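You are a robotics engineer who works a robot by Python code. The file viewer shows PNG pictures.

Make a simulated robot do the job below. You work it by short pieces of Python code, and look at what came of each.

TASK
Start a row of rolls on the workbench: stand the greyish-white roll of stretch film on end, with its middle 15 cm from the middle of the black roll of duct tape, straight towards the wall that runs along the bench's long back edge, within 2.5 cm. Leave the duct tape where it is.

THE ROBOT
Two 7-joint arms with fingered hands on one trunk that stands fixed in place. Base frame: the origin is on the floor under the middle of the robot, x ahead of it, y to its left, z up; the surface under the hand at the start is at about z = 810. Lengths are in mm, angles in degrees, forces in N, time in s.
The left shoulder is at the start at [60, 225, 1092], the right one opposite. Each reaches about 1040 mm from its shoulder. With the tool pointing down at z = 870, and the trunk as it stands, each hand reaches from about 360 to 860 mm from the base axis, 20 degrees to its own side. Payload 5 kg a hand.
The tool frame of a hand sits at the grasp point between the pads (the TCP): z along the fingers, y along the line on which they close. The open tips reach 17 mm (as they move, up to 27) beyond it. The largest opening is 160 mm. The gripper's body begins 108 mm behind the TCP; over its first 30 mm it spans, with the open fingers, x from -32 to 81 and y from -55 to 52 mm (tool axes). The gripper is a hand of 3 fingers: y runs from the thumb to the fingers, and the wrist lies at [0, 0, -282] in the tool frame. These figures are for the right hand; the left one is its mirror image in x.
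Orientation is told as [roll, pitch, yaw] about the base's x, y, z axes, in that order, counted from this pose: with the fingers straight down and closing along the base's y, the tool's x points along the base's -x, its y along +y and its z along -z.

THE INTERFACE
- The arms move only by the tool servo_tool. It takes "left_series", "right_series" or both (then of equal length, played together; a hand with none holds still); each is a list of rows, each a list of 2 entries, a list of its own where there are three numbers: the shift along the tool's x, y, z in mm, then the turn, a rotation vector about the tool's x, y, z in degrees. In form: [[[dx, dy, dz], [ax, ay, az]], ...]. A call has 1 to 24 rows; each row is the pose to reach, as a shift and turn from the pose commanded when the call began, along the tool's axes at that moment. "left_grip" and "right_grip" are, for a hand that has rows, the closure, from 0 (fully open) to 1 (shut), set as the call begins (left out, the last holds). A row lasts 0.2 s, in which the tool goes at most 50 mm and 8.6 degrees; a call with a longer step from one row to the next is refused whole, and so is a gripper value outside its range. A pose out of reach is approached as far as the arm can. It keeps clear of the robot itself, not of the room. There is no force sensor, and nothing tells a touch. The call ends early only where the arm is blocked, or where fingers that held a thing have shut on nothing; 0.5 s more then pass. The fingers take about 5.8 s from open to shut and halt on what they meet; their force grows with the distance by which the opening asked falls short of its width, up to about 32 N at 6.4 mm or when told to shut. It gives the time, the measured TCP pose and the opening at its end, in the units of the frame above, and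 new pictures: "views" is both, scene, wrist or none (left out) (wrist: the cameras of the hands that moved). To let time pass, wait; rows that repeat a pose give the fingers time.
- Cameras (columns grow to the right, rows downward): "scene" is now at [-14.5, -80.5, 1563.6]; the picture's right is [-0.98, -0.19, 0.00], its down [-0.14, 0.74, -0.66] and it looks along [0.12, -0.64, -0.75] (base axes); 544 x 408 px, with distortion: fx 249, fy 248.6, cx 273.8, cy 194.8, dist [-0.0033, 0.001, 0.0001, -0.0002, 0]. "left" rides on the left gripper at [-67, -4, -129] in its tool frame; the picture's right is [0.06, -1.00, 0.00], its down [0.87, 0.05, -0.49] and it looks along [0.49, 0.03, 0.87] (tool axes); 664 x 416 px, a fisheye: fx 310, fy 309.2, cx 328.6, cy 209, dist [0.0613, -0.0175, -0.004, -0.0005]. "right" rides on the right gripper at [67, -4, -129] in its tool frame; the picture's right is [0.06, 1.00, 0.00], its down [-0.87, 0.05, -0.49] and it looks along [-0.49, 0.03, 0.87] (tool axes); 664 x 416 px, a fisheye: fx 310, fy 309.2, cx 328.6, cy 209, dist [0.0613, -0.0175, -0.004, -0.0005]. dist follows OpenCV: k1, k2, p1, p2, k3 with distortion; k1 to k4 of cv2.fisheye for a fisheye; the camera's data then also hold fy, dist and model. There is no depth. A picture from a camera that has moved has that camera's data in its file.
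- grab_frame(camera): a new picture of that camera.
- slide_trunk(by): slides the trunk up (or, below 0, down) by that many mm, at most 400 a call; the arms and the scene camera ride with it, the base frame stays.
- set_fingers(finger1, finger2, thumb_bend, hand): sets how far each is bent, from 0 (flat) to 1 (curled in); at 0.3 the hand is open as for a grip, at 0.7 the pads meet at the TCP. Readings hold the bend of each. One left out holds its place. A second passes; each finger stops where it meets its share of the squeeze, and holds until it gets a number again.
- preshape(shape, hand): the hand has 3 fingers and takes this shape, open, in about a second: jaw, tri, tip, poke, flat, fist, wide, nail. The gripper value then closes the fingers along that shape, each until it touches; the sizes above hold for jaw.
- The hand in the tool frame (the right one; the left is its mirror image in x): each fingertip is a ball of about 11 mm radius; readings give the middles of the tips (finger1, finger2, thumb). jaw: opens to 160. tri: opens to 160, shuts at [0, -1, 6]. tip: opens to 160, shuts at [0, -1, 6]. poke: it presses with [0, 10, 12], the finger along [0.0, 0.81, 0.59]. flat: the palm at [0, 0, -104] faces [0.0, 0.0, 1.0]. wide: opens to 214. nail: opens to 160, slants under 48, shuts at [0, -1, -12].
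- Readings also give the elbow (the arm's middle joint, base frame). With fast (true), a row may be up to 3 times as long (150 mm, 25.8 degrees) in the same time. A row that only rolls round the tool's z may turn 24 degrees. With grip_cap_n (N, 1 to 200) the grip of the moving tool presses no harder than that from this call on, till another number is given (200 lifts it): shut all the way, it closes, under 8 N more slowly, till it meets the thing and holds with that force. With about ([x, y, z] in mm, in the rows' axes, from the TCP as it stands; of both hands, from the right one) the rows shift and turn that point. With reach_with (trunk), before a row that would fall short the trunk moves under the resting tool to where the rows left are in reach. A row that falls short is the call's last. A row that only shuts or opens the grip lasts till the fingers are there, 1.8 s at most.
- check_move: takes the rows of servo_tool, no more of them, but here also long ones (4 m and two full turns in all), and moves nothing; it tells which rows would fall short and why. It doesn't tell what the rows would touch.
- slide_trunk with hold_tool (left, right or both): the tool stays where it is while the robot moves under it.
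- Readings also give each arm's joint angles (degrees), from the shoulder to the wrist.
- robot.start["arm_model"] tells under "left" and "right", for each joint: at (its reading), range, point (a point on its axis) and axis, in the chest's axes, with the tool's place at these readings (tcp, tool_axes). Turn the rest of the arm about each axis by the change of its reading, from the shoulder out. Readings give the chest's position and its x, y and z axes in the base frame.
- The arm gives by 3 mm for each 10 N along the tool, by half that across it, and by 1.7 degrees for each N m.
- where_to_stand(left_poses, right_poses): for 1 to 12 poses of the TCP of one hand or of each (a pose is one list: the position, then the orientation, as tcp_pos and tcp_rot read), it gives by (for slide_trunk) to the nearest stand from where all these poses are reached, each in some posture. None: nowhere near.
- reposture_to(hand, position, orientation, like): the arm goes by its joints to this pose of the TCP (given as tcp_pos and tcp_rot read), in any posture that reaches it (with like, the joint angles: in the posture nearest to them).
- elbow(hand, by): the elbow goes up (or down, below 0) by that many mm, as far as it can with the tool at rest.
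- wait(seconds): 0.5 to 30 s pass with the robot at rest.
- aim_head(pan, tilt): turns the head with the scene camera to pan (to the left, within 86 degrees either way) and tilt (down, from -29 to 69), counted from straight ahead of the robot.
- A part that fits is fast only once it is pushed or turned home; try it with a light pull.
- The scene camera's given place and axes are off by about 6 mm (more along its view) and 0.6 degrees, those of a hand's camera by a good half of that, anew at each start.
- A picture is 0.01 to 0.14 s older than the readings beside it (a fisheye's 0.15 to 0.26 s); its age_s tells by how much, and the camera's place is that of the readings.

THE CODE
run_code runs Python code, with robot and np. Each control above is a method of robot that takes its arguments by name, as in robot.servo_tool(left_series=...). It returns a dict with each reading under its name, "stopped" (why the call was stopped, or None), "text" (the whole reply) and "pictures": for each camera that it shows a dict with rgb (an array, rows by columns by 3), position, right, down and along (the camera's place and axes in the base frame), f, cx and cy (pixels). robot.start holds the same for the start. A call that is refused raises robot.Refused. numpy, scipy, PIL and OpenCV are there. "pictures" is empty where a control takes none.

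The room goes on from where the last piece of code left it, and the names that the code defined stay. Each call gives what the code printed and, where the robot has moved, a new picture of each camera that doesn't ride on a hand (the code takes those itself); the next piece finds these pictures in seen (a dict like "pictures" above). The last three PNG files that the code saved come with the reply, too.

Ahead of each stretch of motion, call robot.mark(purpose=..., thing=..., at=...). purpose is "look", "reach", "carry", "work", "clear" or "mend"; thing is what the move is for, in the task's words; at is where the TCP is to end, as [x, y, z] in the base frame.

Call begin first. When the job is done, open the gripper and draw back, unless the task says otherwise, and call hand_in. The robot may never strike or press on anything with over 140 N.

Request:
begin()

```text
The code runs in /workdir/runs/start0.
time_s: 0.0
left_tcp_pos: [532.4, -13.1, 1064.7]
left_tcp_rot: [0.0, 0.0, -0.1]
left_width: 160.0
left_shape: jaw
left_bend: [0.3, 0.3, 0.3]
left_fingertips: [[-14.6, 91.4, 5.8], [14.2, 91.0, 5.7], [0.4, -91.6, 4.8]]
left_joint angles: [-37.4, 32.4, -6.0, 91.0, -37.8, 80.9, 105.8]
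left_elbow: [258.2, 195.4, 1439.9]
right_tcp_pos: [165.9, -544.5, 1092.9]
right_tcp_rot: [0.0, 0.0, -0.1]
right_width: 159.5
right_shape: jaw
right_bend: [0.3, 0.3, 0.3]
right_fingertips: [[15.2, 90.1, 7.7], [-15.4, 89.6, 7.3], [0.2, -92.2, 4.4]]
right_joint angles: [2.6, -33.0, -33.4, 121.2, -62.6, 92.5, -145.9]
right_elbow: [-131.7, -359.6, 1421.3]
trunk travel left (down, up): [-480.0, 110.0]
chest position: [-0.5, -0.2, 1091.7]
chest axes: [[1.0, -0.0004, 0.0], [0.0004, 1.0, 0.0001], [0.0, -0.0001, 1.0]]
head pan, tilt: [-79.1, 49.0]
at 0 s; pictures: scene
```

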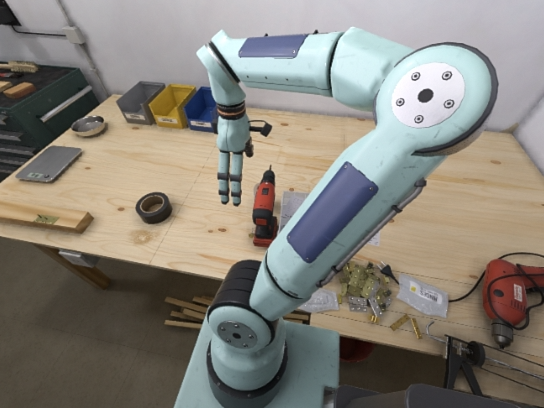

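```python
from PIL import Image
import cv2, json
print(robot.start.keys())
print(robot.start['text'])
print(robot.start['arm_model'])
def save(p,name,s=2):
    im=Image.fromarray(p['rgb']); im=im.resize((int(im.width*s),int(im.height*s)),Image.LANCZOS); im.save(name)
P={}
for c in ['scene','left','right']:
    r=robot.grab_frame(camera=c)
    p=r['pictures'][c]; P[c]=p
    print({k:v for k,v in p.items() if k!='rgb'})
    save(p,c+'.png')
```

```text
dict_keys(['stopped', 'text', 'time_s', 'left_tcp_pos', 'left_tcp_rot', 'left_width', 'left_shape', 'left_bend', 'left_fingertips', 'left_joint angles', 'left_elbow', 'right_tcp_pos', 'right_tcp_rot', 'right_width', 'right_shape', 'right_bend', 'right_fingertips', 'right_joint angles', 'right_elbow', 'trunk travel left (down, up)', 'chest position', 'chest axes', 'head pan, tilt', 'pictures', 'arm_model'])
time_s: 0.0
left_tcp_pos: [532.4, -13.1, 1064.7]
left_tcp_rot: [0.0, 0.0, -0.1]
left_width: 160.0
left_shape: jaw
left_bend: [0.3, 0.3, 0.3]
left_fingertips: [[-14.6, 91.4, 5.8], [14.2, 91.0, 5.7], [0.4, -91.6, 4.8]]
left_joint angles: [-37.4, 32.4, -6.0, 91.0, -37.8, 80.9, 105.8]
left_elbow: [258.2, 195.4, 1439.9]
right_tcp_pos: [165.9, -544.5, 1092.9]
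right_tcp_rot: [0.0, 0.0, -0.1]
right_width: 159.5
right_shape: jaw
right_bend: [0.3, 0.3, 0.3]
right_fingertips: [[15.2, 90.1, 7.7], [-15.4, 89.6, 7.3], [0.2, -92.2, 4.4]]
right_joint angles: [2.6, -33.0, -33.4, 121.2, -62.6, 92.5, -145.9]
right_elbow: [-131.7, -359.6, 1421.3]
trunk travel left (down, up): [-480.0, 110.0]
chest position: [-0.5, -0.2, 1091.7]
chest axes: [[1.0, -0.0004, 0.0], [0.0004, 1.0, 0.0001], [0.0, -0.0001, 1.0]]
head pan, tilt: [-79.1, 49.0]
{'left': {'at': [-37.41, 32.36, -6.0, 90.99, -37.84, 80.86, 105.79], 'range': [[-129.0, 129.0], [-84.0, 118.0], [-147.0, 147.0], [2.0, 147.0], [-164.0, 164.0], [-164.0, 164.0], [-172.0, 172.0]], 'point': [[60.0, 166.4, -160.4], [60.0, 224.9, 0.1], [111.2, 223.0, 109.1], [259.2, 195.9, 349.8], [358.0, 128.9, 343.0], [531.8, -11.3, 254.3], [531.8, -11.3, 184.3]], 'axis': [[0.0, 0.343, 0.9393], [0.6076, 0.7461, -0.2724], [-0.4251, 0.0158, -0.905], [0.534, 0.8116, -0.2367], [-0.7233, 0.5836, 0.3691], [0.236, 0.8332, 0.5001], [-0.0001, 0.0001, 1.0]], 'slides': [False, False, False, False, False, False, False], 'tcp': [531.8, -11.4, -27.4], 'tool_axes': [[-1.0, 0.0005, -0.0001], [0.0005, 1.0, -0.0001], [0.0001, -0.0001, -1.0]]}, 'right': {'at': [2.59, -33.03, -33.42, 121.21, -62.64, 92.48, -145.95], 'range': [[-129.0, 129.0], [-84.0, 118.0], [-147.0, 147.0], [2.0, 147.0], [-164.0, 164.0], [-164.0, 164.0], [-172.0, 172.0]], 'point': [[60.0, -166.2, -160.3], [60.0, -224.7, 0.1], [-5.6, -256.5, 96.0], [-132.5, -358.2, 328.7], [-39.9, -433.6, 335.2], [166.4, -545.1, 282.9], [166.4, -545.1, 212.9]], 'axis': [[0.0, 0.3428, -0.9394], [0.0452, 0.9384, 0.3424], [-0.5445, -0.2643, 0.7961], [0.4991, 0.6608, 0.5607], [0.8588, -0.4639, -0.2176], [0.7176, 0.4847, -0.5002], [0.0, -0.0001, -1.0]], 'slides': [False, False, False, False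, False, False, False], 'tcp': [166.4, -545.1, 1.2], 'tool_axes': [[-1.0, 0.0001, 0.0], [0.0001, 1.0, -0.0001], [0.0, -0.0001, -1.0]]}}
{'position': array([ -14.5,  -80.5, 1563.6]), 'right': array([-0.9821, -0.1886,  0.    ]), 'down': array([-0.1424,  0.7413, -0.6559]), 'along': array([ 0.1237, -0.6441, -0.7549]), 'f': 249.0, 'cx': 273.8, 'cy': 194.8, 'fy': 248.6, 'dist': array([-0.0033,  0.001 ,  0.0001, -0.0002,  0.    ]), 'model': 'radial', 'age_s': 0.039}
{'position': array([ 597.5,  -15.4, 1192.1]), 'right': array([-6.37e-02, -9.98e-01,  4.00e-04]), 'down': array([-0.8687,  0.0556,  0.4921]), 'along': array([-0.4911,  0.031 , -0.8706]), 'f': 310.0, 'cx': 328.6, 'cy': 209.0, 'fy': 309.2, 'dist': array([ 0.0613, -0.0175, -0.004 , -0.0005]), 'model': 'fisheye', 'age_s': 0.219}
{'position': array([  98.7, -550.2, 1223.6]), 'right': array([-0.0618,  0.9981, -0.0012]), 'down': array([0.8695, 0.0544, 0.491 ]), 'along': array([ 0.49  ,  0.0292, -0.8712]), 'f': 310.0, 'cx': 328.6, 'cy': 209.0, 'fy': 309.2, 'dist': array([ 0.0613, -0.0175, -0.004 , -0.0005]), 'model': 'fisheye', 'age_s': 0.22}
at 0 s; pictures: scene.png, left.png, right.png
```

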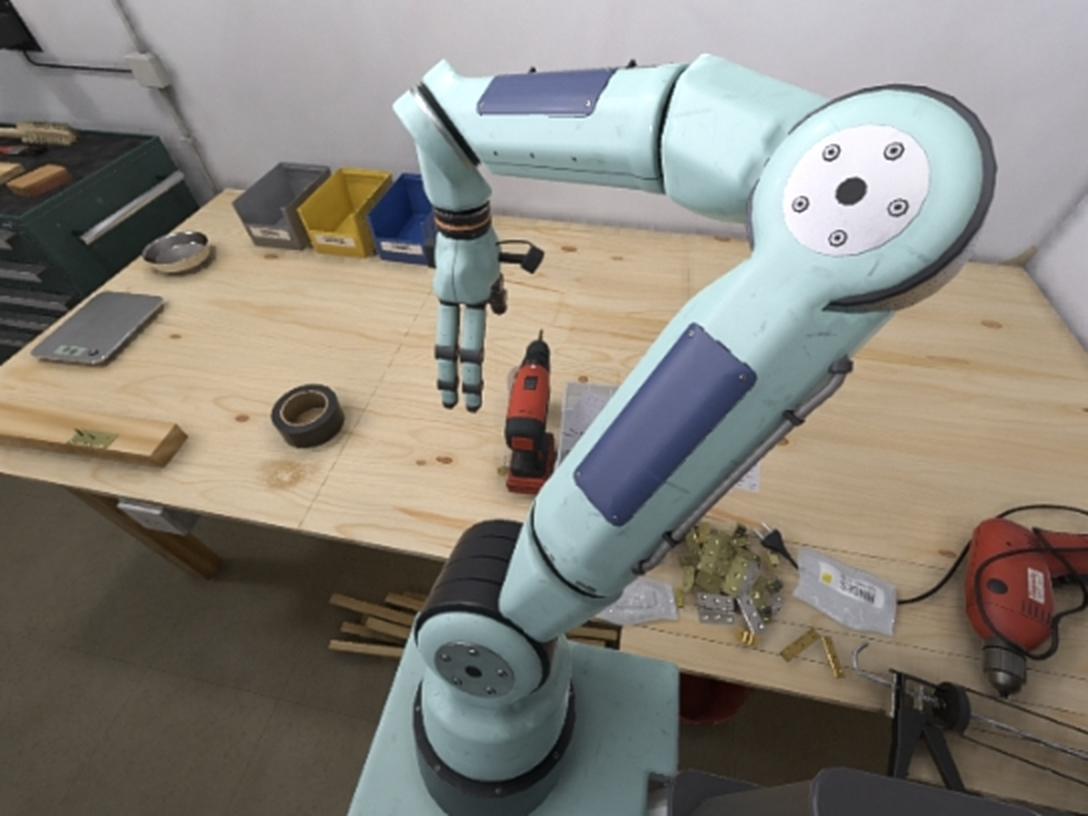

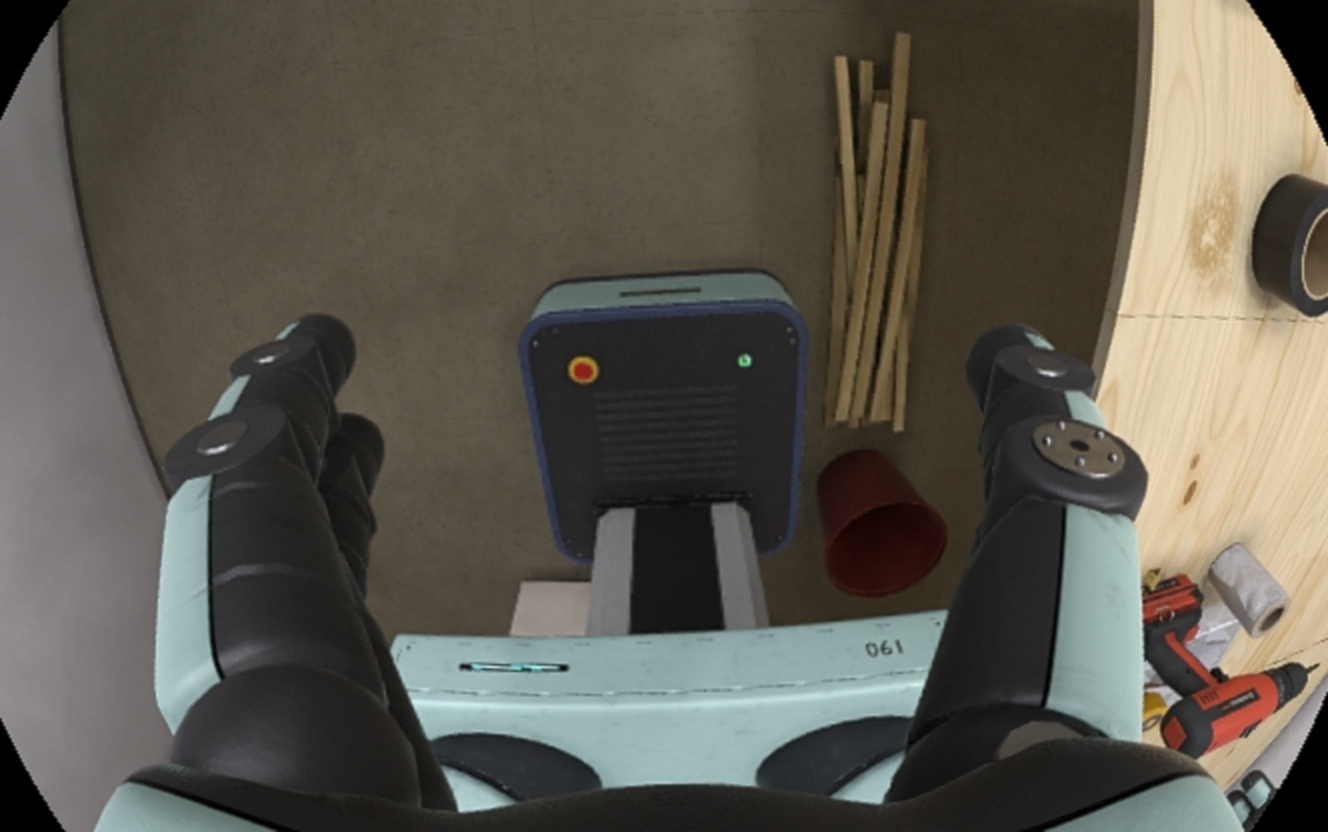

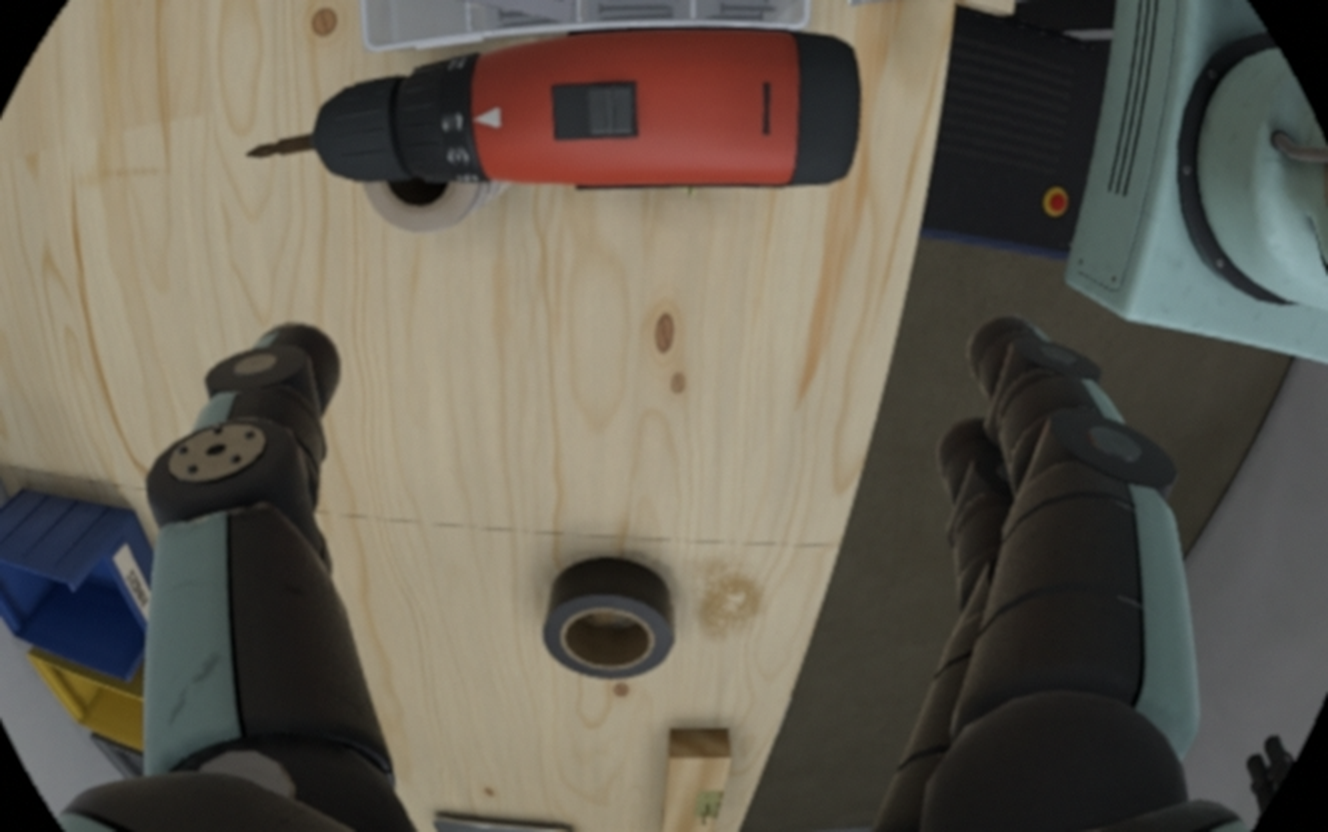

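```python
from scipy.spatial.transform import Rotation as Rot
def ray(p,u,v):
    K=np.array([[p['f'],0,p['cx']],[0,p['fy'],p['cy']],[0,0,1.]])
    pt=np.array([[[u,v]]],float)
    if p['model']=='fisheye':
        x=(u-p['cx'])/p['f']; y=(v-p['cy'])/p['fy']; rd=np.hypot(x,y); k=p['dist']
        th=rd
        for i in range(30):
            f=th*(1+k[0]*th**2+k[1]*th**4+k[2]*th**6+k[3]*th**8)-rd
            df=1+3*k[0]*th**2+5*k[1]*th**4+7*k[2]*th**6+9*k[3]*th**8
            th-=f/df
        d=np.array([np.sin(th)*x/rd,np.sin(th)*y/rd,np.cos(th)])
    else:
        x,y=cv2.undistortPoints(pt,K,np.array(p['dist']))[0,0]; d=np.array([x,y,1.])
    w=d[0]*p['right']+d[1]*p['down']+d[2]*p['along']
    return w/np.linalg.norm(w)
def onz(p,u,v,z):
    d=ray(p,u,v); return p['position']+d*(z-p['position'][2])/d[2]
def proj(p,X):
    X=np.atleast_2d(X)-p['position']
    c=np.stack([X@p['right'],X@p['down'],X@p['along']],1)
    k=p['dist']
    if p['model']=='fisheye':
        r=np.hypot(c[:,0],c[:,1]); th=np.arctan2(r,c[:,2])
        rd=th*(1+k[0]*th**2+k[1]*th**4+k[2]*th**6+k[3]*th**8)
        x=rd*c[:,0]/r; y=rd*c[:,1]/r
    else:
        x=c[:,0]/c[:,2]; y=c[:,1]/c[:,2]; r2=x*x+y*y
        s=1+k[0]*r2+k[1]*r2**2+k[4]*r2**3
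        x,y=x*s+2*k[2]*x*y+k[3]*(r2+2*x*x), y*s+k[2]*(r2+2*y*y)+2*k[3]*x*y
    return np.stack([p['cx']+p['f']*x,p['cy']+p['fy']*y],1)
def tri(obs):
    A=np.zeros((3,3));b=np.zeros(3)
    for p,u,v in obs:
        d=ray(p,u,v); M=np.eye(3)-np.outer(d,d); A+=M; b+=M@p['position']
    X=np.linalg.solve(A,b)
    return X,[np.linalg.norm(np.cross(X-p['position'],ray(p,u,v))) for p,u,v in obs]
def crop(p,box,name,s=8,curves=[],grid=10):
    x0,y0,x1,y1=box
    im=cv2.resize(p['rgb'][y0:y1,x0:x1],None,fx=s,fy=s,interpolation=cv2.INTER_CUBIC).copy()
    for x in range((x0//grid+1)*grid,x1,grid):
        X=int((x-x0+.5)*s); cv2.line(im,(X,0),(X,8),(0,255,255),1); cv2.putText(im,str(x),(X-12,20),0,.35,(0,0,255),1)
    for y in range((y0//grid+1)*grid,y1,grid):
        Y=int((y-y0+.5)*s); cv2.line(im,(0,Y),(8,Y),(0,255,255),1); cv2.putText(im,str(y),(10,Y+4),0,.35,(0,0,255),1)
    for C in curves:
        q=(proj(p,C)-[x0,y0]+.5)*s
        for a in q:
            if np.all(np.abs(a)<1e4): cv2.circle(im,(int(a[0]),int(a[1])),1,(0,255,0),-1)
    Image.fromarray(im).save(name)
crop(P['left'],(554,250,664,400),'a.png',7)
crop(P['right'],(110,0,300,140),'b.png',7)
crop(P['scene'],(220,150,320,260),'c.png',9)
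```

```text
at 0 s; pictures: a.png, b.png, c.png
```

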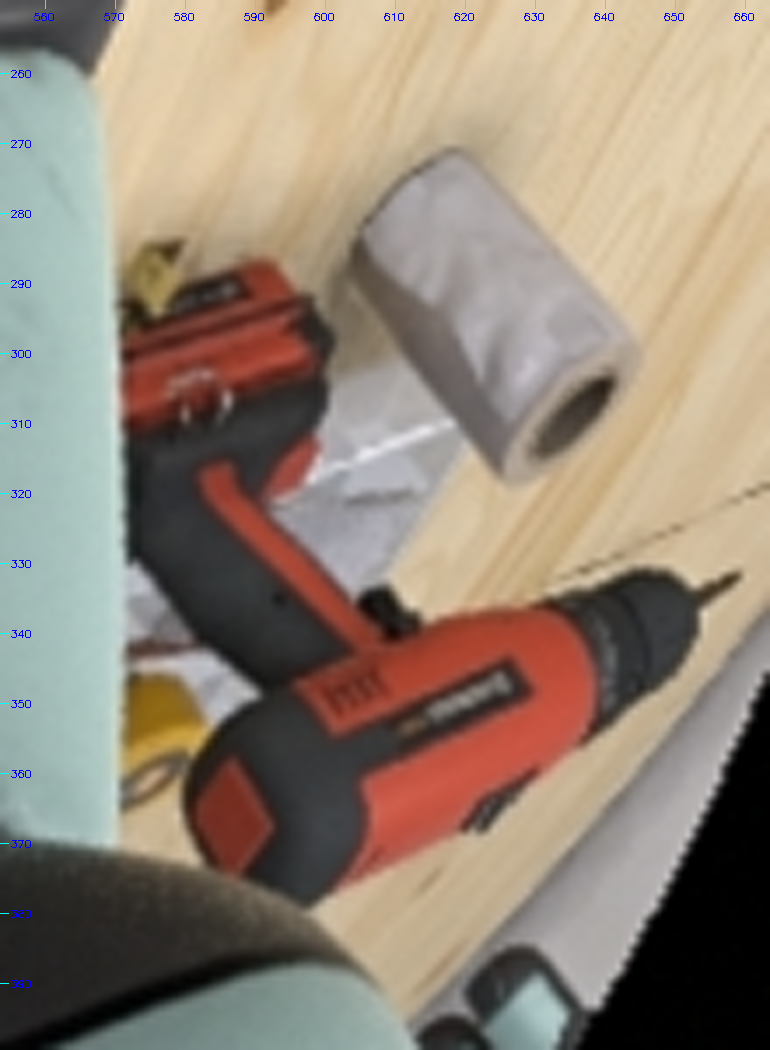

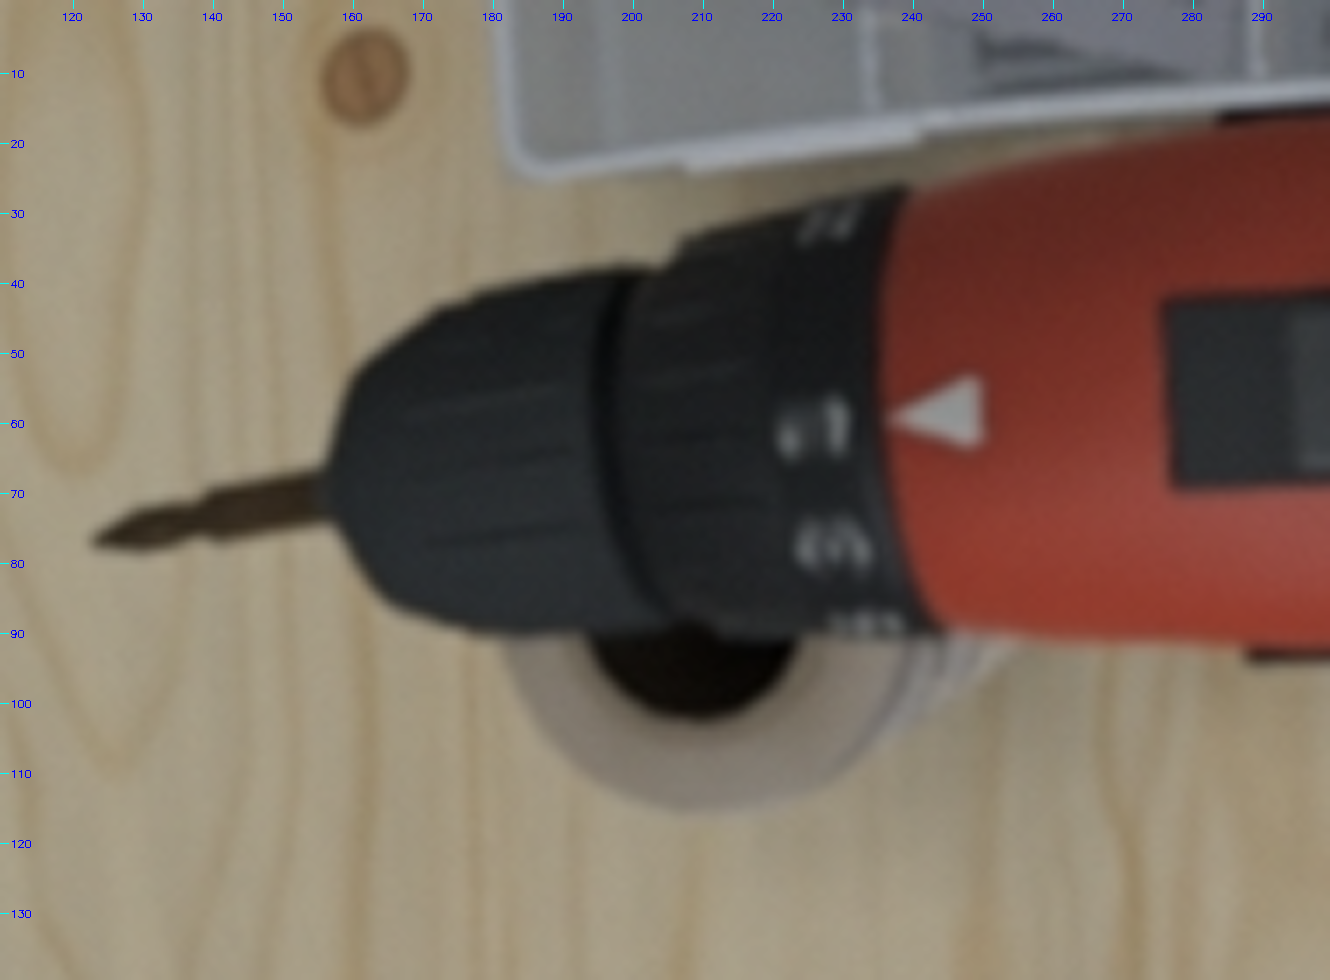

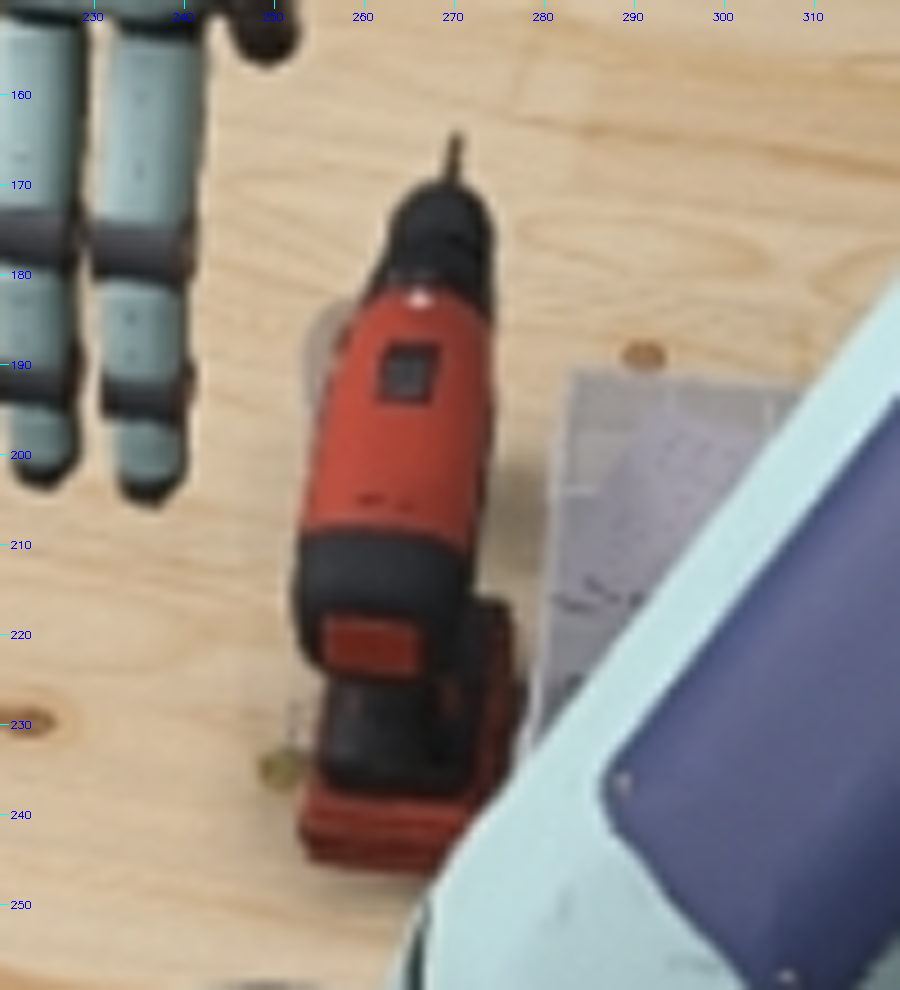

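```python
np.set_printoptions(precision=1,suppress=True)
S,L,R=P['scene'],P['left'],P['right']
print('roll top',tri([(L,635.5,308.5),(R,209,86)]))
print('bit tip',tri([(L,659.5,331.3),(R,122.5,77),(S,270.6,164)]),tri([(R,122.5,77),(S,270.6,164)]),tri([(R,122.5,77),(L,659.5,331.3)]))
print('chuck tip',tri([(L,653,335.5),(R,156,70),(S,270,170)]))
print('knot1',tri([(L,1190/2-.25,493/2-.25),(R,665/2-.25,332/2-.25),(S,222.5,229.7)]))
print('knot2',tri([(L,1194/2-.25,461/2-.25),(R,678/2-.25,383/2-.25),(S,421/2-.25,462/2-.25)]))
print('knot3',tri([(R,162,10.5),(S,291.2,189)]))
print('triangle',tri([(R,245,58.5),(S,266,182.7)]))
for nm,p,pts in [('Sfront',S,[(0,473),(150,500),(300,529),(440,558),(700,675),(880,712)]),('Sback',S,[(225,189),(500,216),(740,240),(1020,266)]),('Rfront',R,[(953,10),(920,235),(882,400),(838,545),(790,700),(742,828)]),('Lfront',L,[(1152,10),(1143,150),(1117,315)])]:
    print(nm,[onz(p,u/2-.25,v/2-.25,810) for u,v in pts])
crop(R,(255,265,355,355),'a.png',10)
crop(S,(125,180,185,235),'b.png',14)
crop(L,(604,75,664,170),'c.png',10)
```

```text
roll top (array([ 137.6, -671.4,  902.6]), [np.float64(2.461419155186296), np.float64(2.4614191551863622)])
bit tip (array([ 117.7, -723.3,  975.6]), [np.float64(3.485502993831856), np.float64(4.278812621228947), np.float64(2.968970463226763)]) (array([ 121. , -737.2,  961.8]), [np.float64(2.388402132501305), np.float64(2.388402132501308)]) (array([ 115.6, -726. ,  974.8]), [np.float64(3.3354017024369154), np.float64(3.3354017024369864)])
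chuck tip (array([ 115. , -691.5,  975.8]), [np.float64(0.6465819241364147), np.float64(1.3906698790762668), np.float64(1.3706789248171358)])
knot1 (array([ 260.3, -532.6,  804.7]), [np.float64(1.8532952863268555), np.float64(3.2456841689406706), np.float64(2.658827404947052)])
knot2 (array([ 300.9, -519.5,  804.7]), [np.float64(2.759879894460667), np.float64(3.698778463167049), np.float64(2.4146008098680385)])
knot3 (array([  43.8, -779.2,  799.8]), [np.float64(2.5964162610357504), np.float64(2.596416261035774)])
triangle (array([ 109.6, -608.2,  998.5]), [np.float64(2.1171663193130073), np.float64(2.1171663193129233)])
Sfront [array([1016.7, -352.8,  810. ]), array([ 720.9, -356.1,  810. ]), array([ 446.1, -355.9,  810. ]), array([ 208.4, -352.7,  810. ]), array([-186.4, -264.7,  810. ]), array([-413.4, -265.1,  810. ])]
Sback [array([ 1247.7, -1346.6,   810. ]), array([  370.8, -1351.4,   810. ]), array([ -301.6, -1354.2,   810. ]), array([-1001.9, -1367.7,   810. ])]
Rfront [array([  14.7, -363.8,  810. ]), array([ 172.2, -362.1,  810. ]), array([ 303.8, -362.6,  810. ]), array([ 452. , -366.2,  810. ]), array([ 689.7, -363.4,  810. ]), array([1048.4, -361.8,  810. ])]
Lfront [array([ 679.1, -356.8,  810. ]), array([ 577., -356.,  810.]), array([ 450.3, -357.4,  810. ])]
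at 0 s; pictures: a.png, b.png, c.png
```

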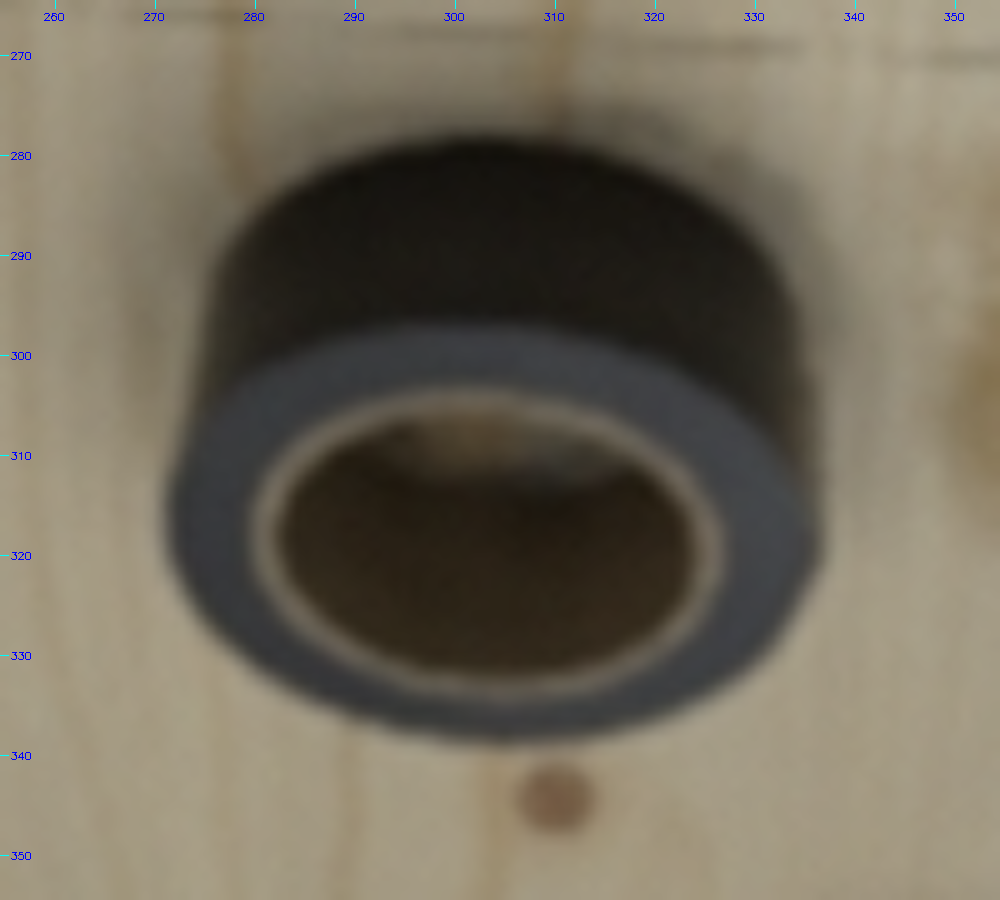

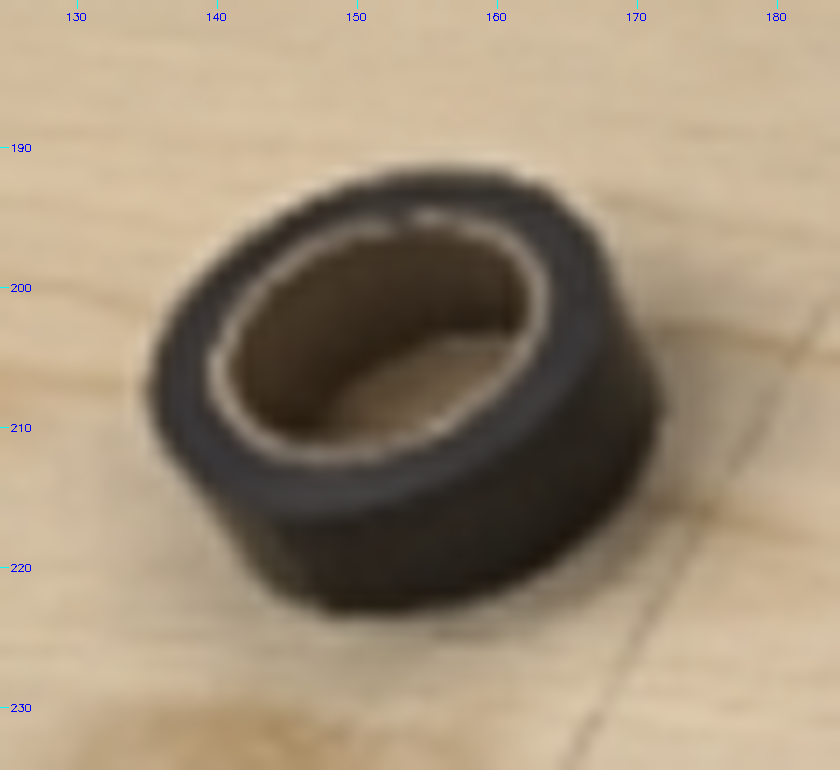

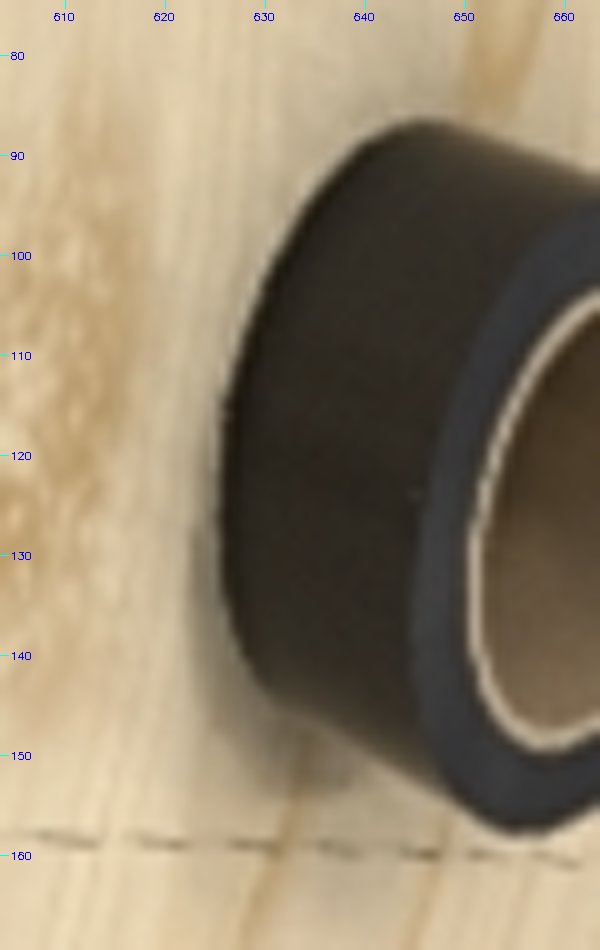

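```python
from scipy.optimize import least_squares
def circ(x,y,z,r,n=90):
    t=np.linspace(0,2*np.pi,n,endpoint=False); return np.stack([x+r*np.cos(t),y+r*np.sin(t),z+0*t],1)
def fitc(p,pts,z):
    Q=np.array([onz(p,u,v,z)[:2] for u,v in pts])
    s=least_squares(lambda a:np.hypot(*(Q-a[:2]).T)-a[2],[*Q.mean(0),30]); return s.x,round(np.abs(s.fun).max(),1)
tR=[(281,318),(286,309),(301,304),(316,308.5),(325.5,320),(319,330),(305,333.3),(289,329)]
tS=[(140.3,206),(144,199),(155,195),(161,196.5),(163,200.5),(159,207.5),(148,212),(142.5,210.5)]
tL=[(663,104.5),(656,113),(651.3,130),(652.5,143),(658,148.5),(663,146.5)]
for z in [845,850,855,860]:
    print(z,fitc(R,tR,z),fitc(S,tS,z),fitc(L,tL,z))
bR=[(276,292),(284,282.5),(302,278),(320,282),(331,290)]
bS=[(144,221),(151,223.3),(160,222),(167,217.5),(171.5,210)]
bL=[(645,86.5),(637,91),(629,104),(625.5,122),(627,137),(631,143.5)]
for z in [800,805,810]:
    print(z,fitc(R,bR,z),fitc(S,bS,z),fitc(L,bL,z))
rR=[(181.5,92),(185,102),(194,111),(209,115.5),(224,112.5),(234,104),(239,93)]
rL=[(625.5,315),(627,318.5),(634,316.5),(641.5,309),(645,301),(643,298),(636,301),(628.5,308.5)]
for z in [900,905,910]:
    print(z,fitc(R,rR,z),fitc(L,rL,z))
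rb=[(604,287),(605.5,282),(611,275),(617.5,270.7),(620.5,271.5)]
print(fitc(L,rb,805))
cs=[circ(137.5,-671,903,30),circ(137.5,-671,805,30)]
crop(L,(554,250,664,400),'a.png',7,cs)
crop(R,(110,0,450,140),'b.png',4,cs)
crop(S,(220,150,320,260),'c.png',9,cs)
print('box corner',tri([(R,183,24),(S,283,190.5)]), onz(R,183,24,835),onz(R,400,12,835))
print('battery',onz(R,288,94,840),onz(L,593,287,806),onz(L,571,294,806),onz(S,253.5,245,806),onz(S,276,217,850))
```

```text
845 (array([ 548.7, -569.8,   41.2]), np.float64(1.5)) (array([ 541.4, -567.6,   40.5]), np.float64(1.0)) (array([ 526.1, -577.9,   40.2]), np.float64(0.6))
850 (array([ 542.7, -569.5,   40.6]), np.float64(1.5)) (array([ 537.5, -564.2,   40.2]), np.float64(1.0)) (array([ 527.1, -569.8,   39.7]), np.float64(0.6))
855 (array([ 536.8, -569.3,   40.1]), np.float64(1.4)) (array([ 533.7, -560.9,   39.9]), np.float64(1.0)) (array([ 528.1, -561.7,   39.1]), np.float64(0.6))
860 (array([ 530.8, -569. ,   39.5]), np.float64(1.4)) (array([ 529.8, -557.5,   39.6]), np.float64(1.0)) (array([ 529.2, -553.6,   38.5]), np.float64(0.5))
800 (array([ 542.4, -570.1,   57.8]), np.float64(0.6)) (array([ 536.1, -563.7,   55.4]), np.float64(0.6)) (array([ 527.7, -570. ,   56.5]), np.float64(0.5))
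805 (array([ 537.2, -569.9,   57.1]), np.float64(0.6)) (array([ 532.5, -560.5,   55.1]), np.float64(0.6)) (array([ 528.6, -562.9,   55.8]), np.float64(0.5))
810 (array([ 531.9, -569.7,   56.5]), np.float64(0.6)) (array([ 528.9, -557.3,   54.7]), np.float64(0.6)) (array([ 529.5, -555.8,   55.1]), np.float64(0.5))
900 (array([ 138.6, -674.2,   34.1]), np.float64(0.5)) (array([ 132.3, -674. ,   34.5]), np.float64(3.8))
905 (array([ 138. , -672.3,   33.5]), np.float64(0.5)) (array([ 140.3, -662.7,   33.9]), np.float64(3.7))
910 (array([ 137.4, -670.4,   33. ]), np.float64(0.5)) (array([ 148.3, -651.4,   33.3]), np.float64(3.7))
(array([ 140.7, -666.1,   28.7]), np.float64(0.8))
box corner (array([  70.2, -727.7,  841. ]), [np.float64(3.1058899755277407), np.float64(3.1058899755277367)]) [  67.  -732.2  835. ] [  47.  -470.1  835. ]
battery [ 156.7 -596.6  840. ] [ 134.8 -595.   806. ] [ 127.9 -525.9  806. ] [ 134.9 -489.5  806. ] [  75.2 -588.9  850. ]
at 0 s; pictures: a.png, b.png, c.png
```

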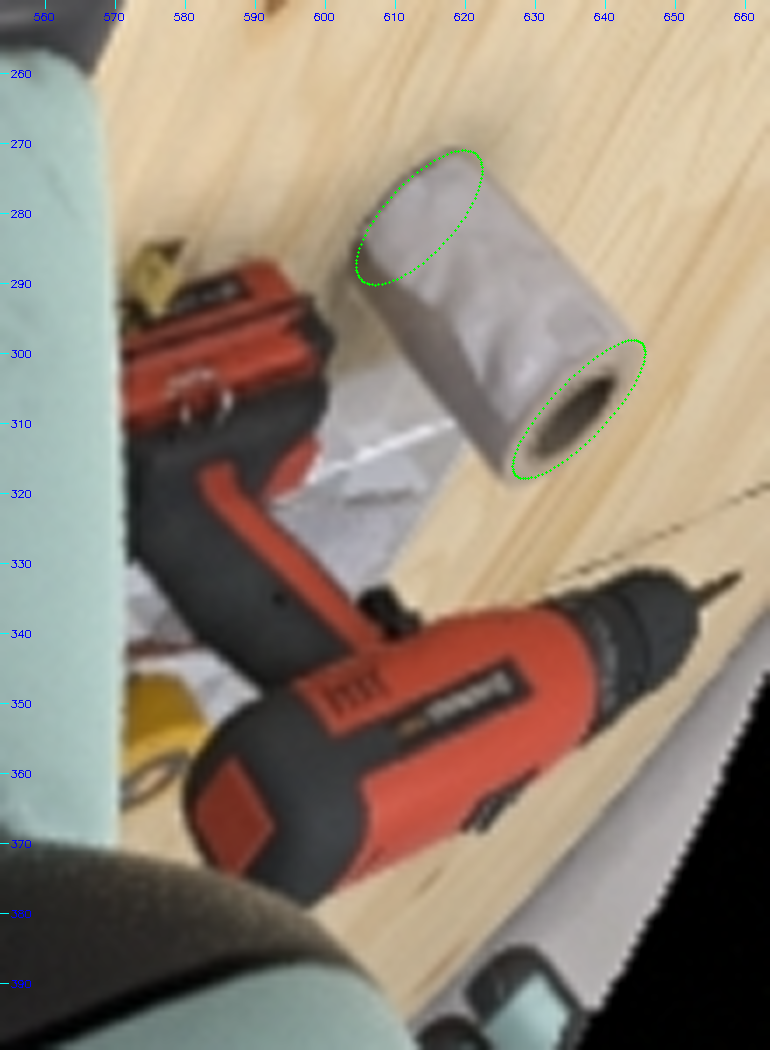

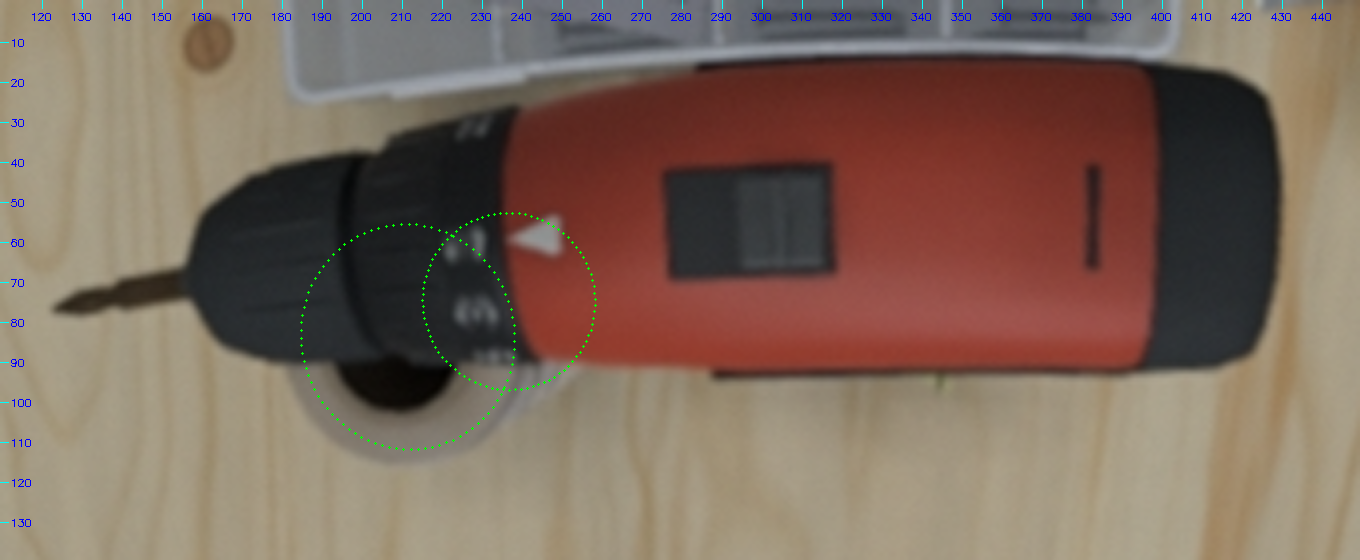

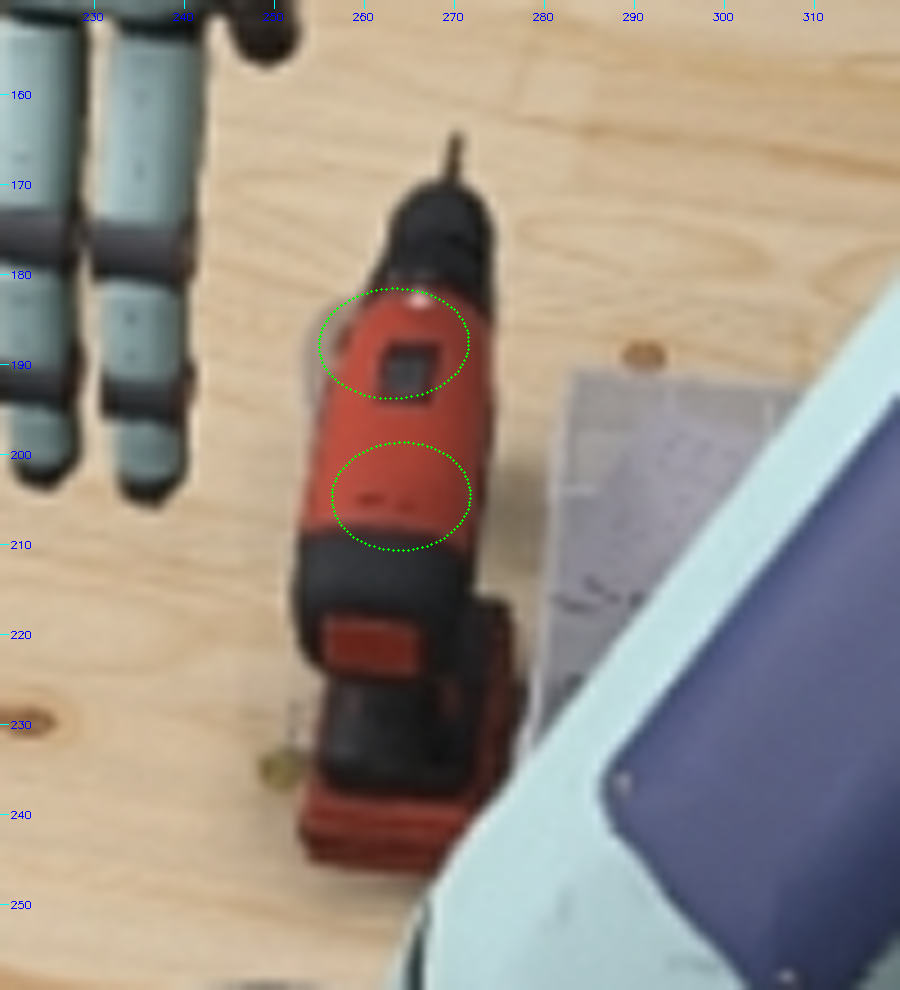

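```python
def onx(p,u,v,x):
    d=ray(p,u,v); return p['position']+d*(x-p['position'][0])/d[0]
for nm,u,v in [('batt bottom',593,287),('latch',601,299),('foot top',600,306),('button',598.5,314),('trigger',610,333.5),('trigger2',613,339),('chuck under',645,331),('body under',628,336)]:
    print(nm,[onx(L,u,v,x) for x in (90,110,135)])
R0=np.diag([-1.,1,-1])
def RM(rpy): return Rot.from_euler('xyz',rpy,degrees=True).as_matrix()@R0
cmd=[np.array(robot.start['right_tcp_pos'],float),RM(robot.start['right_tcp_rot'])]
def rows(poses,base=None):
    p0,M0=base or cmd
    return [[(M0.T@(np.array(p)-p0)).tolist(),Rot.from_matrix(M0.T@M).as_rotvec(degrees=True).tolist()] for p,M in poses]
def steps(poses):
    a=[tuple(cmd)]+list(poses)
    return max(np.linalg.norm(a[i+1][0]-a[i][0]) for i in range(len(poses))),max(np.degrees(Rot.from_matrix(a[i][1].T@a[i+1][1]).magnitude()) for i in range(len(poses)))
Mg=RM([0,55,0]); G=np.array([139,-671,875.])-10*Mg[:,2]
pre=G-110*Mg[:,2]
for yaw in (45,60,75):
    Mp=RM([0,55,yaw]); T=np.array([532,-715,875.])-10*Mp[:,2]
    poses=[(pre,Mg),(G,Mg),(G+[90,0,20],Mg),(T+[0,0,30],Mp),(T,Mp),(T-110*Mp[:,2]+[0,0,40],Mp)]
    print(yaw,robot.check_move(right_series=rows(poses))['text'])
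print(G,pre)
```

```text
batt bottom [array([  90. , -651.1,  768.6]), array([ 110. , -626.1,  785.3]), array([ 135. , -594.7,  806.1])]
latch [array([  90. , -646. ,  812.7]), array([ 110. , -621.2,  827.6]), array([ 135. , -590.1,  846.3])]
foot top [array([  90. , -626.3,  832.5]), array([ 110. , -602.2,  846.7]), array([ 135. , -572.1,  864.4])]
button [array([  90. , -604.1,  853.8]), array([ 110. , -580.9,  867.1]), array([ 135. , -551.9,  883.8])]
trigger [array([  90. , -597.4,  914.5]), array([ 110. , -574.5,  925.4]), array([ 135. , -545.8,  939.1])]
trigger2 [array([  90. , -595.4,  930.7]), array([ 110. , -572.5,  941. ]), array([ 135. , -543.9,  953.8])]
chuck under [array([  90. , -709.4,  943.9]), array([ 110. , -682.1,  953.7]), array([ 135. , -647.9,  966. ])]
body under [array([  90. , -644.8,  937.9]), array([ 110. , -620. ,  947.9]), array([ 135. , -589. ,  960.4])]
45 right hand would fall short: row 4, 5, 6 (row 4: joint 7 at its end (1 is at the shoulder); short by 62.0 mm and 10.0 degrees; another posture of the arm reaches the last pose; with reach_with the robot looks for a place from which the rows are in reach)
right fingertips at the last pose, as now bent (base frame): [[528.0, -592.0, 992.0], [541.0, -580.0, 967.0], [665.0, -713.0, 981.0]]
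60 right hand would fall short: row 6 (row 6: joint 7 at its end (1 is at the shoulder); short by 42.0 mm and 0.0 degrees; another posture of the arm reaches the last pose; with reach_with the robot looks for a place from which the rows are in reach)
right fingertips at the last pose, as now bent (base frame): [[497.0, -597.0, 992.0], [505.0, -582.0, 967.0], [660.0, -679.0, 981.0]]
75 every row is in reach
right fingertips at the last pose, as now bent (base frame): [[467.0, -611.0, 992.0], [472.0, -594.0, 967.0], [646.0, -648.0, 981.0]]
[ 147.2 -671.   880.7] [ 237.3 -671.   943.8]
at 0 s; pictures: scene
```

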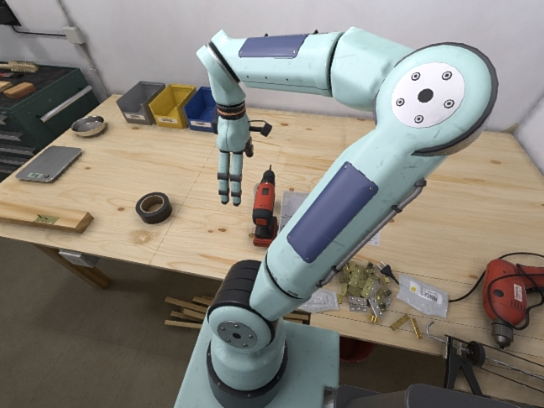

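```python
am=robot.start['arm_model']['right']; chest=np.array(robot.start['chest position'])
q0=np.array(am['at']); rng=np.array(am['range'])
def fk(q):
    M=np.eye(3); t=np.zeros(3); pts=[]
    for i in range(7):
        a=np.array(am['axis'][i]); p=np.array(am['point'][i]); pts.append(M@p+t+chest)
        Q=Rot.from_rotvec(a/np.linalg.norm(a)*np.radians(q[i]-q0[i])).as_matrix()
        t=M@(p-Q@p)+t; M=M@Q
    return M@np.array(am['tcp'])+t+chest, M@np.array(am['tool_axes']).T, pts
def ik(p,M,qs):
    def f(q):
        a,B,_=fk(q); return np.r_[a-p,5*Rot.from_matrix(M.T@B).as_rotvec(degrees=True),0.05*(q-qs)]
    s=least_squares(f,np.clip(qs,rng[:,0]+.01,rng[:,1]-.01),bounds=(rng[:,0],rng[:,1])); return s.x,np.abs(s.fun[:6]).max()
def lin(a,b,n):
    rv=Rot.from_matrix(b[1]@a[1].T).as_rotvec()
    return [(a[0]+(b[0]-a[0])*s,Rot.from_rotvec(rv*s).as_matrix()@a[1]) for s in np.linspace(0,1,n+1)[1:]]
for yaw in (75,90):
    Mp=RM([0,55,yaw]); T=np.array([532,-715,875.])-10*Mp[:,2]
    poses=[(pre,Mg),(G,Mg),(G+[90,0,20],Mg),(T+[0,0,30],Mp),(T,Mp),(T-110*Mp[:,2]+[0,0,40],Mp)]
    q=q0.copy(); a=tuple(cmd)
    for b in poses:
        for p,M in lin(a,b,6): q,e=ik(p,M,q)
        a=b; print(q,round(e,1),fk(q)[2][3])
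    print(yaw,robot.check_move(right_series=rows(poses))['text'])
def bez(C,s):
    C=[np.array(c,float) for c in C]
    while len(C)>1: C=[a+(b-a)*s for a,b in zip(C,C[1:])]
    return C[0]
def ease(n):
    t=np.linspace(0,1,n+1)[1:]; return 0.35*t+0.65*(3*t**2-2*t**3)
C=[cmd[0],cmd[0]+[90,-40,-5],pre-90*Mg[:,2],pre]
path1=[(bez(C,s),RM([0,55*min(1,s/0.9),0])) for s in ease(12)]
for p,M in path1: print(p,p+M@[15,-70,25],p+M@[15,70,25])
print(steps(path1),robot.check_move(right_series=rows(path1))['text'])
```

```text
[  17.9   40.9  -43.7   86.3  -58.   100.9 -161.3] 0.0 [ 321.9 -428.8 1320.8]
[  24.2   40.2  -42.7   99.1  -54.9   81.5 -149.1] 0.0 [ 305.1 -454.7 1314.8]
[  20.7   44.7  -41.4   86.1  -55.2   96.4 -157.3] 0.0 [ 334. -439. 1296.]
[   2.5   47.1  -35.4   88.9  -82.9   61.4 -157.8] 0.0 [ 374.1 -344.7 1314.4]
[   3.9   50.1  -34.9   88.5  -83.2   59.8 -154.4] 0.0 [ 385.8 -346.6 1295.6]
[  -9.1   42.1  -35.8   90.9  -81.5   73.7 -164.9] 0.0 [ 352.  -297.5 1360.2]
75 every row is in reach
right fingertips at the last pose, as now bent (base frame): [[467.0, -611.0, 992.0], [472.0, -594.0, 967.0], [646.0, -648.0, 981.0]]
[  17.9   40.9  -43.7   86.3  -58.   100.9 -161.3] 0.0 [ 321.9 -428.8 1320.8]
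[  24.2   40.2  -42.7   99.1  -54.9   81.5 -149.1] 0.0 [ 305.1 -454.7 1314.8]
[  20.7   44.7  -41.4   86.1  -55.2   96.4 -157.3] 0.0 [ 334. -439. 1296.]
[   0.6   41.3  -37.3  102.3 -100.1   48.2 -144. ] 0.0 [ 347.6 -346.2 1347.1]
[   2.1   44.7  -36.8  101.9 -102.2   47.1 -139.2] 0.0 [ 363.1 -347.8 1327.6]
[ -12.8   32.7  -37.5  109.3  -96.2   60.4 -152.7] 0.0 [ 301.8 -306.  1404.2]
90 every row is in reach
right fingertips at the last pose, as now bent (base frame): [[443.0, -631.0, 992.0], [443.0, -614.0, 967.0], [625.0, -621.0, 981.0]]
[ 177.  -549.8 1091.8] [ 160.9 -619.8 1067.5] [ 160.9 -479.8 1067.5]
[ 193.4 -558.7 1088.5] [ 175.6 -628.7 1065.3] [ 175.6 -488.7 1065.3]
[ 212.6 -571.3 1081.6] [ 192.9 -641.3 1060.1] [ 192.9 -501.3 1060.1]
[ 232.2 -587.  1070.3] [ 210.4 -657.  1050.9] [ 210.4 -517.  1050.9]
[ 249.8 -604.7 1054.7] [ 225.9 -674.7 1037.9] [ 225.9 -534.7 1037.9]
[ 263.  -622.8 1035.8] [ 237.4 -692.8 1021.9] [ 237.4 -552.8 1021.9]
[ 270.3 -639.4 1015.3] [ 243.3 -709.4 1004.5] [ 243.3 -569.4 1004.5]
[ 271.1 -653.   995. ] [ 243.  -723.   987.3] [ 243.  -583.   987.3]
[ 265.9 -662.6  976.6] [ 237.2 -732.6  971.8] [ 237.2 -592.6  971.8]
[ 256.6 -668.2  961.6] [ 227.5 -738.2  959.3] [ 227.5 -598.2  959.3]
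[ 245.9 -670.6  950.5] [ 216.8 -740.6  948.5] [ 216.8 -600.6  948.5]
[ 237.3 -671.   943.8] [ 208.2 -741.   941.8] [ 208.2 -601.   941.8]
(np.float64(29.38377464542965), np.float64(6.701710390946517)) every row is in reach
right fingertips at the last pose, as now bent (base frame): [[224.0, -582.0, 952.0], [241.0, -582.0, 927.0], [234.0, -764.0, 941.0]]
at 0 s; pictures: scene
```

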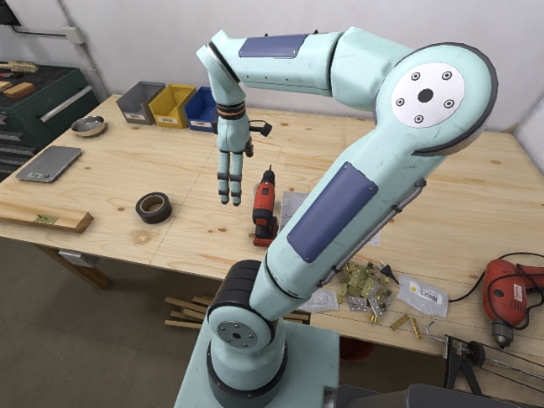

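```python
def go(poses,**kw):
    r=robot.servo_tool(right_series=rows(poses),**kw)
    cmd[0],cmd[1]=np.array(poses[-1][0],float),poses[-1][1]
    print(r['text']); return r
robot.mark(purpose='reach',thing='greyish-white roll of stretch film',at=G.tolist())
r1=go(path1,right_grip=0.4,views='both')
R1=r1['pictures']['right']; L1=robot.grab_frame(camera='left')['pictures']['left']
cs=[circ(139,-671,905,33),circ(139,-671,806,33)]
crop(R1,(0,0,664,416),'a.png',2,cs,grid=50)
crop(L1,(500,150,664,400),'b.png',4,cs)
```

```text
time_s: 3.0
left_tcp_pos: [532.6, -13.2, 1064.6]
left_tcp_rot: [0.0, 0.0, 0.0]
left_width: 160.0
left_shape: jaw
left_bend: [0.3, 0.3, 0.3]
left_fingertips: [[-14.6, 91.4, 5.8], [14.2, 91.0, 5.7], [0.4, -91.6, 4.8]]
left_joint angles: [-37.4, 32.4, -6.0, 91.0, -37.8, 80.8, 105.8]
left_elbow: [258.6, 194.1, 1440.4]
right_tcp_pos: [238.9, -673.5, 943.2]
right_tcp_rot: [-0.1, 55.0, -0.1]
right_width: 96.0
right_shape: jaw
right_bend: [0.46, 0.46, 0.46]
right_fingertips: [[15.7, 57.8, 6.0], [-15.0, 58.3, 5.9], [0.4, -60.5, 4.5]]
right_joint angles: [20.4, 39.9, -39.7, 85.9, -61.0, 102.3, -160.2]
right_elbow: [311.1, -436.0, 1323.2]
right joints allow a turn about the tool's z of: [360.0, -10.0]
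trunk travel left (down, up): [-480.0, 110.0]
chest position: [-0.3, -0.3, 1092.1]
chest axes: [[1.0, 0.0, -0.0001], [0.0, 1.0, 0.0001], [0.0001, -0.0001, 1.0]]
head pan, tilt: [-79.1, 49.0]
at 3 s; pictures: scene, a.png, b.png
```

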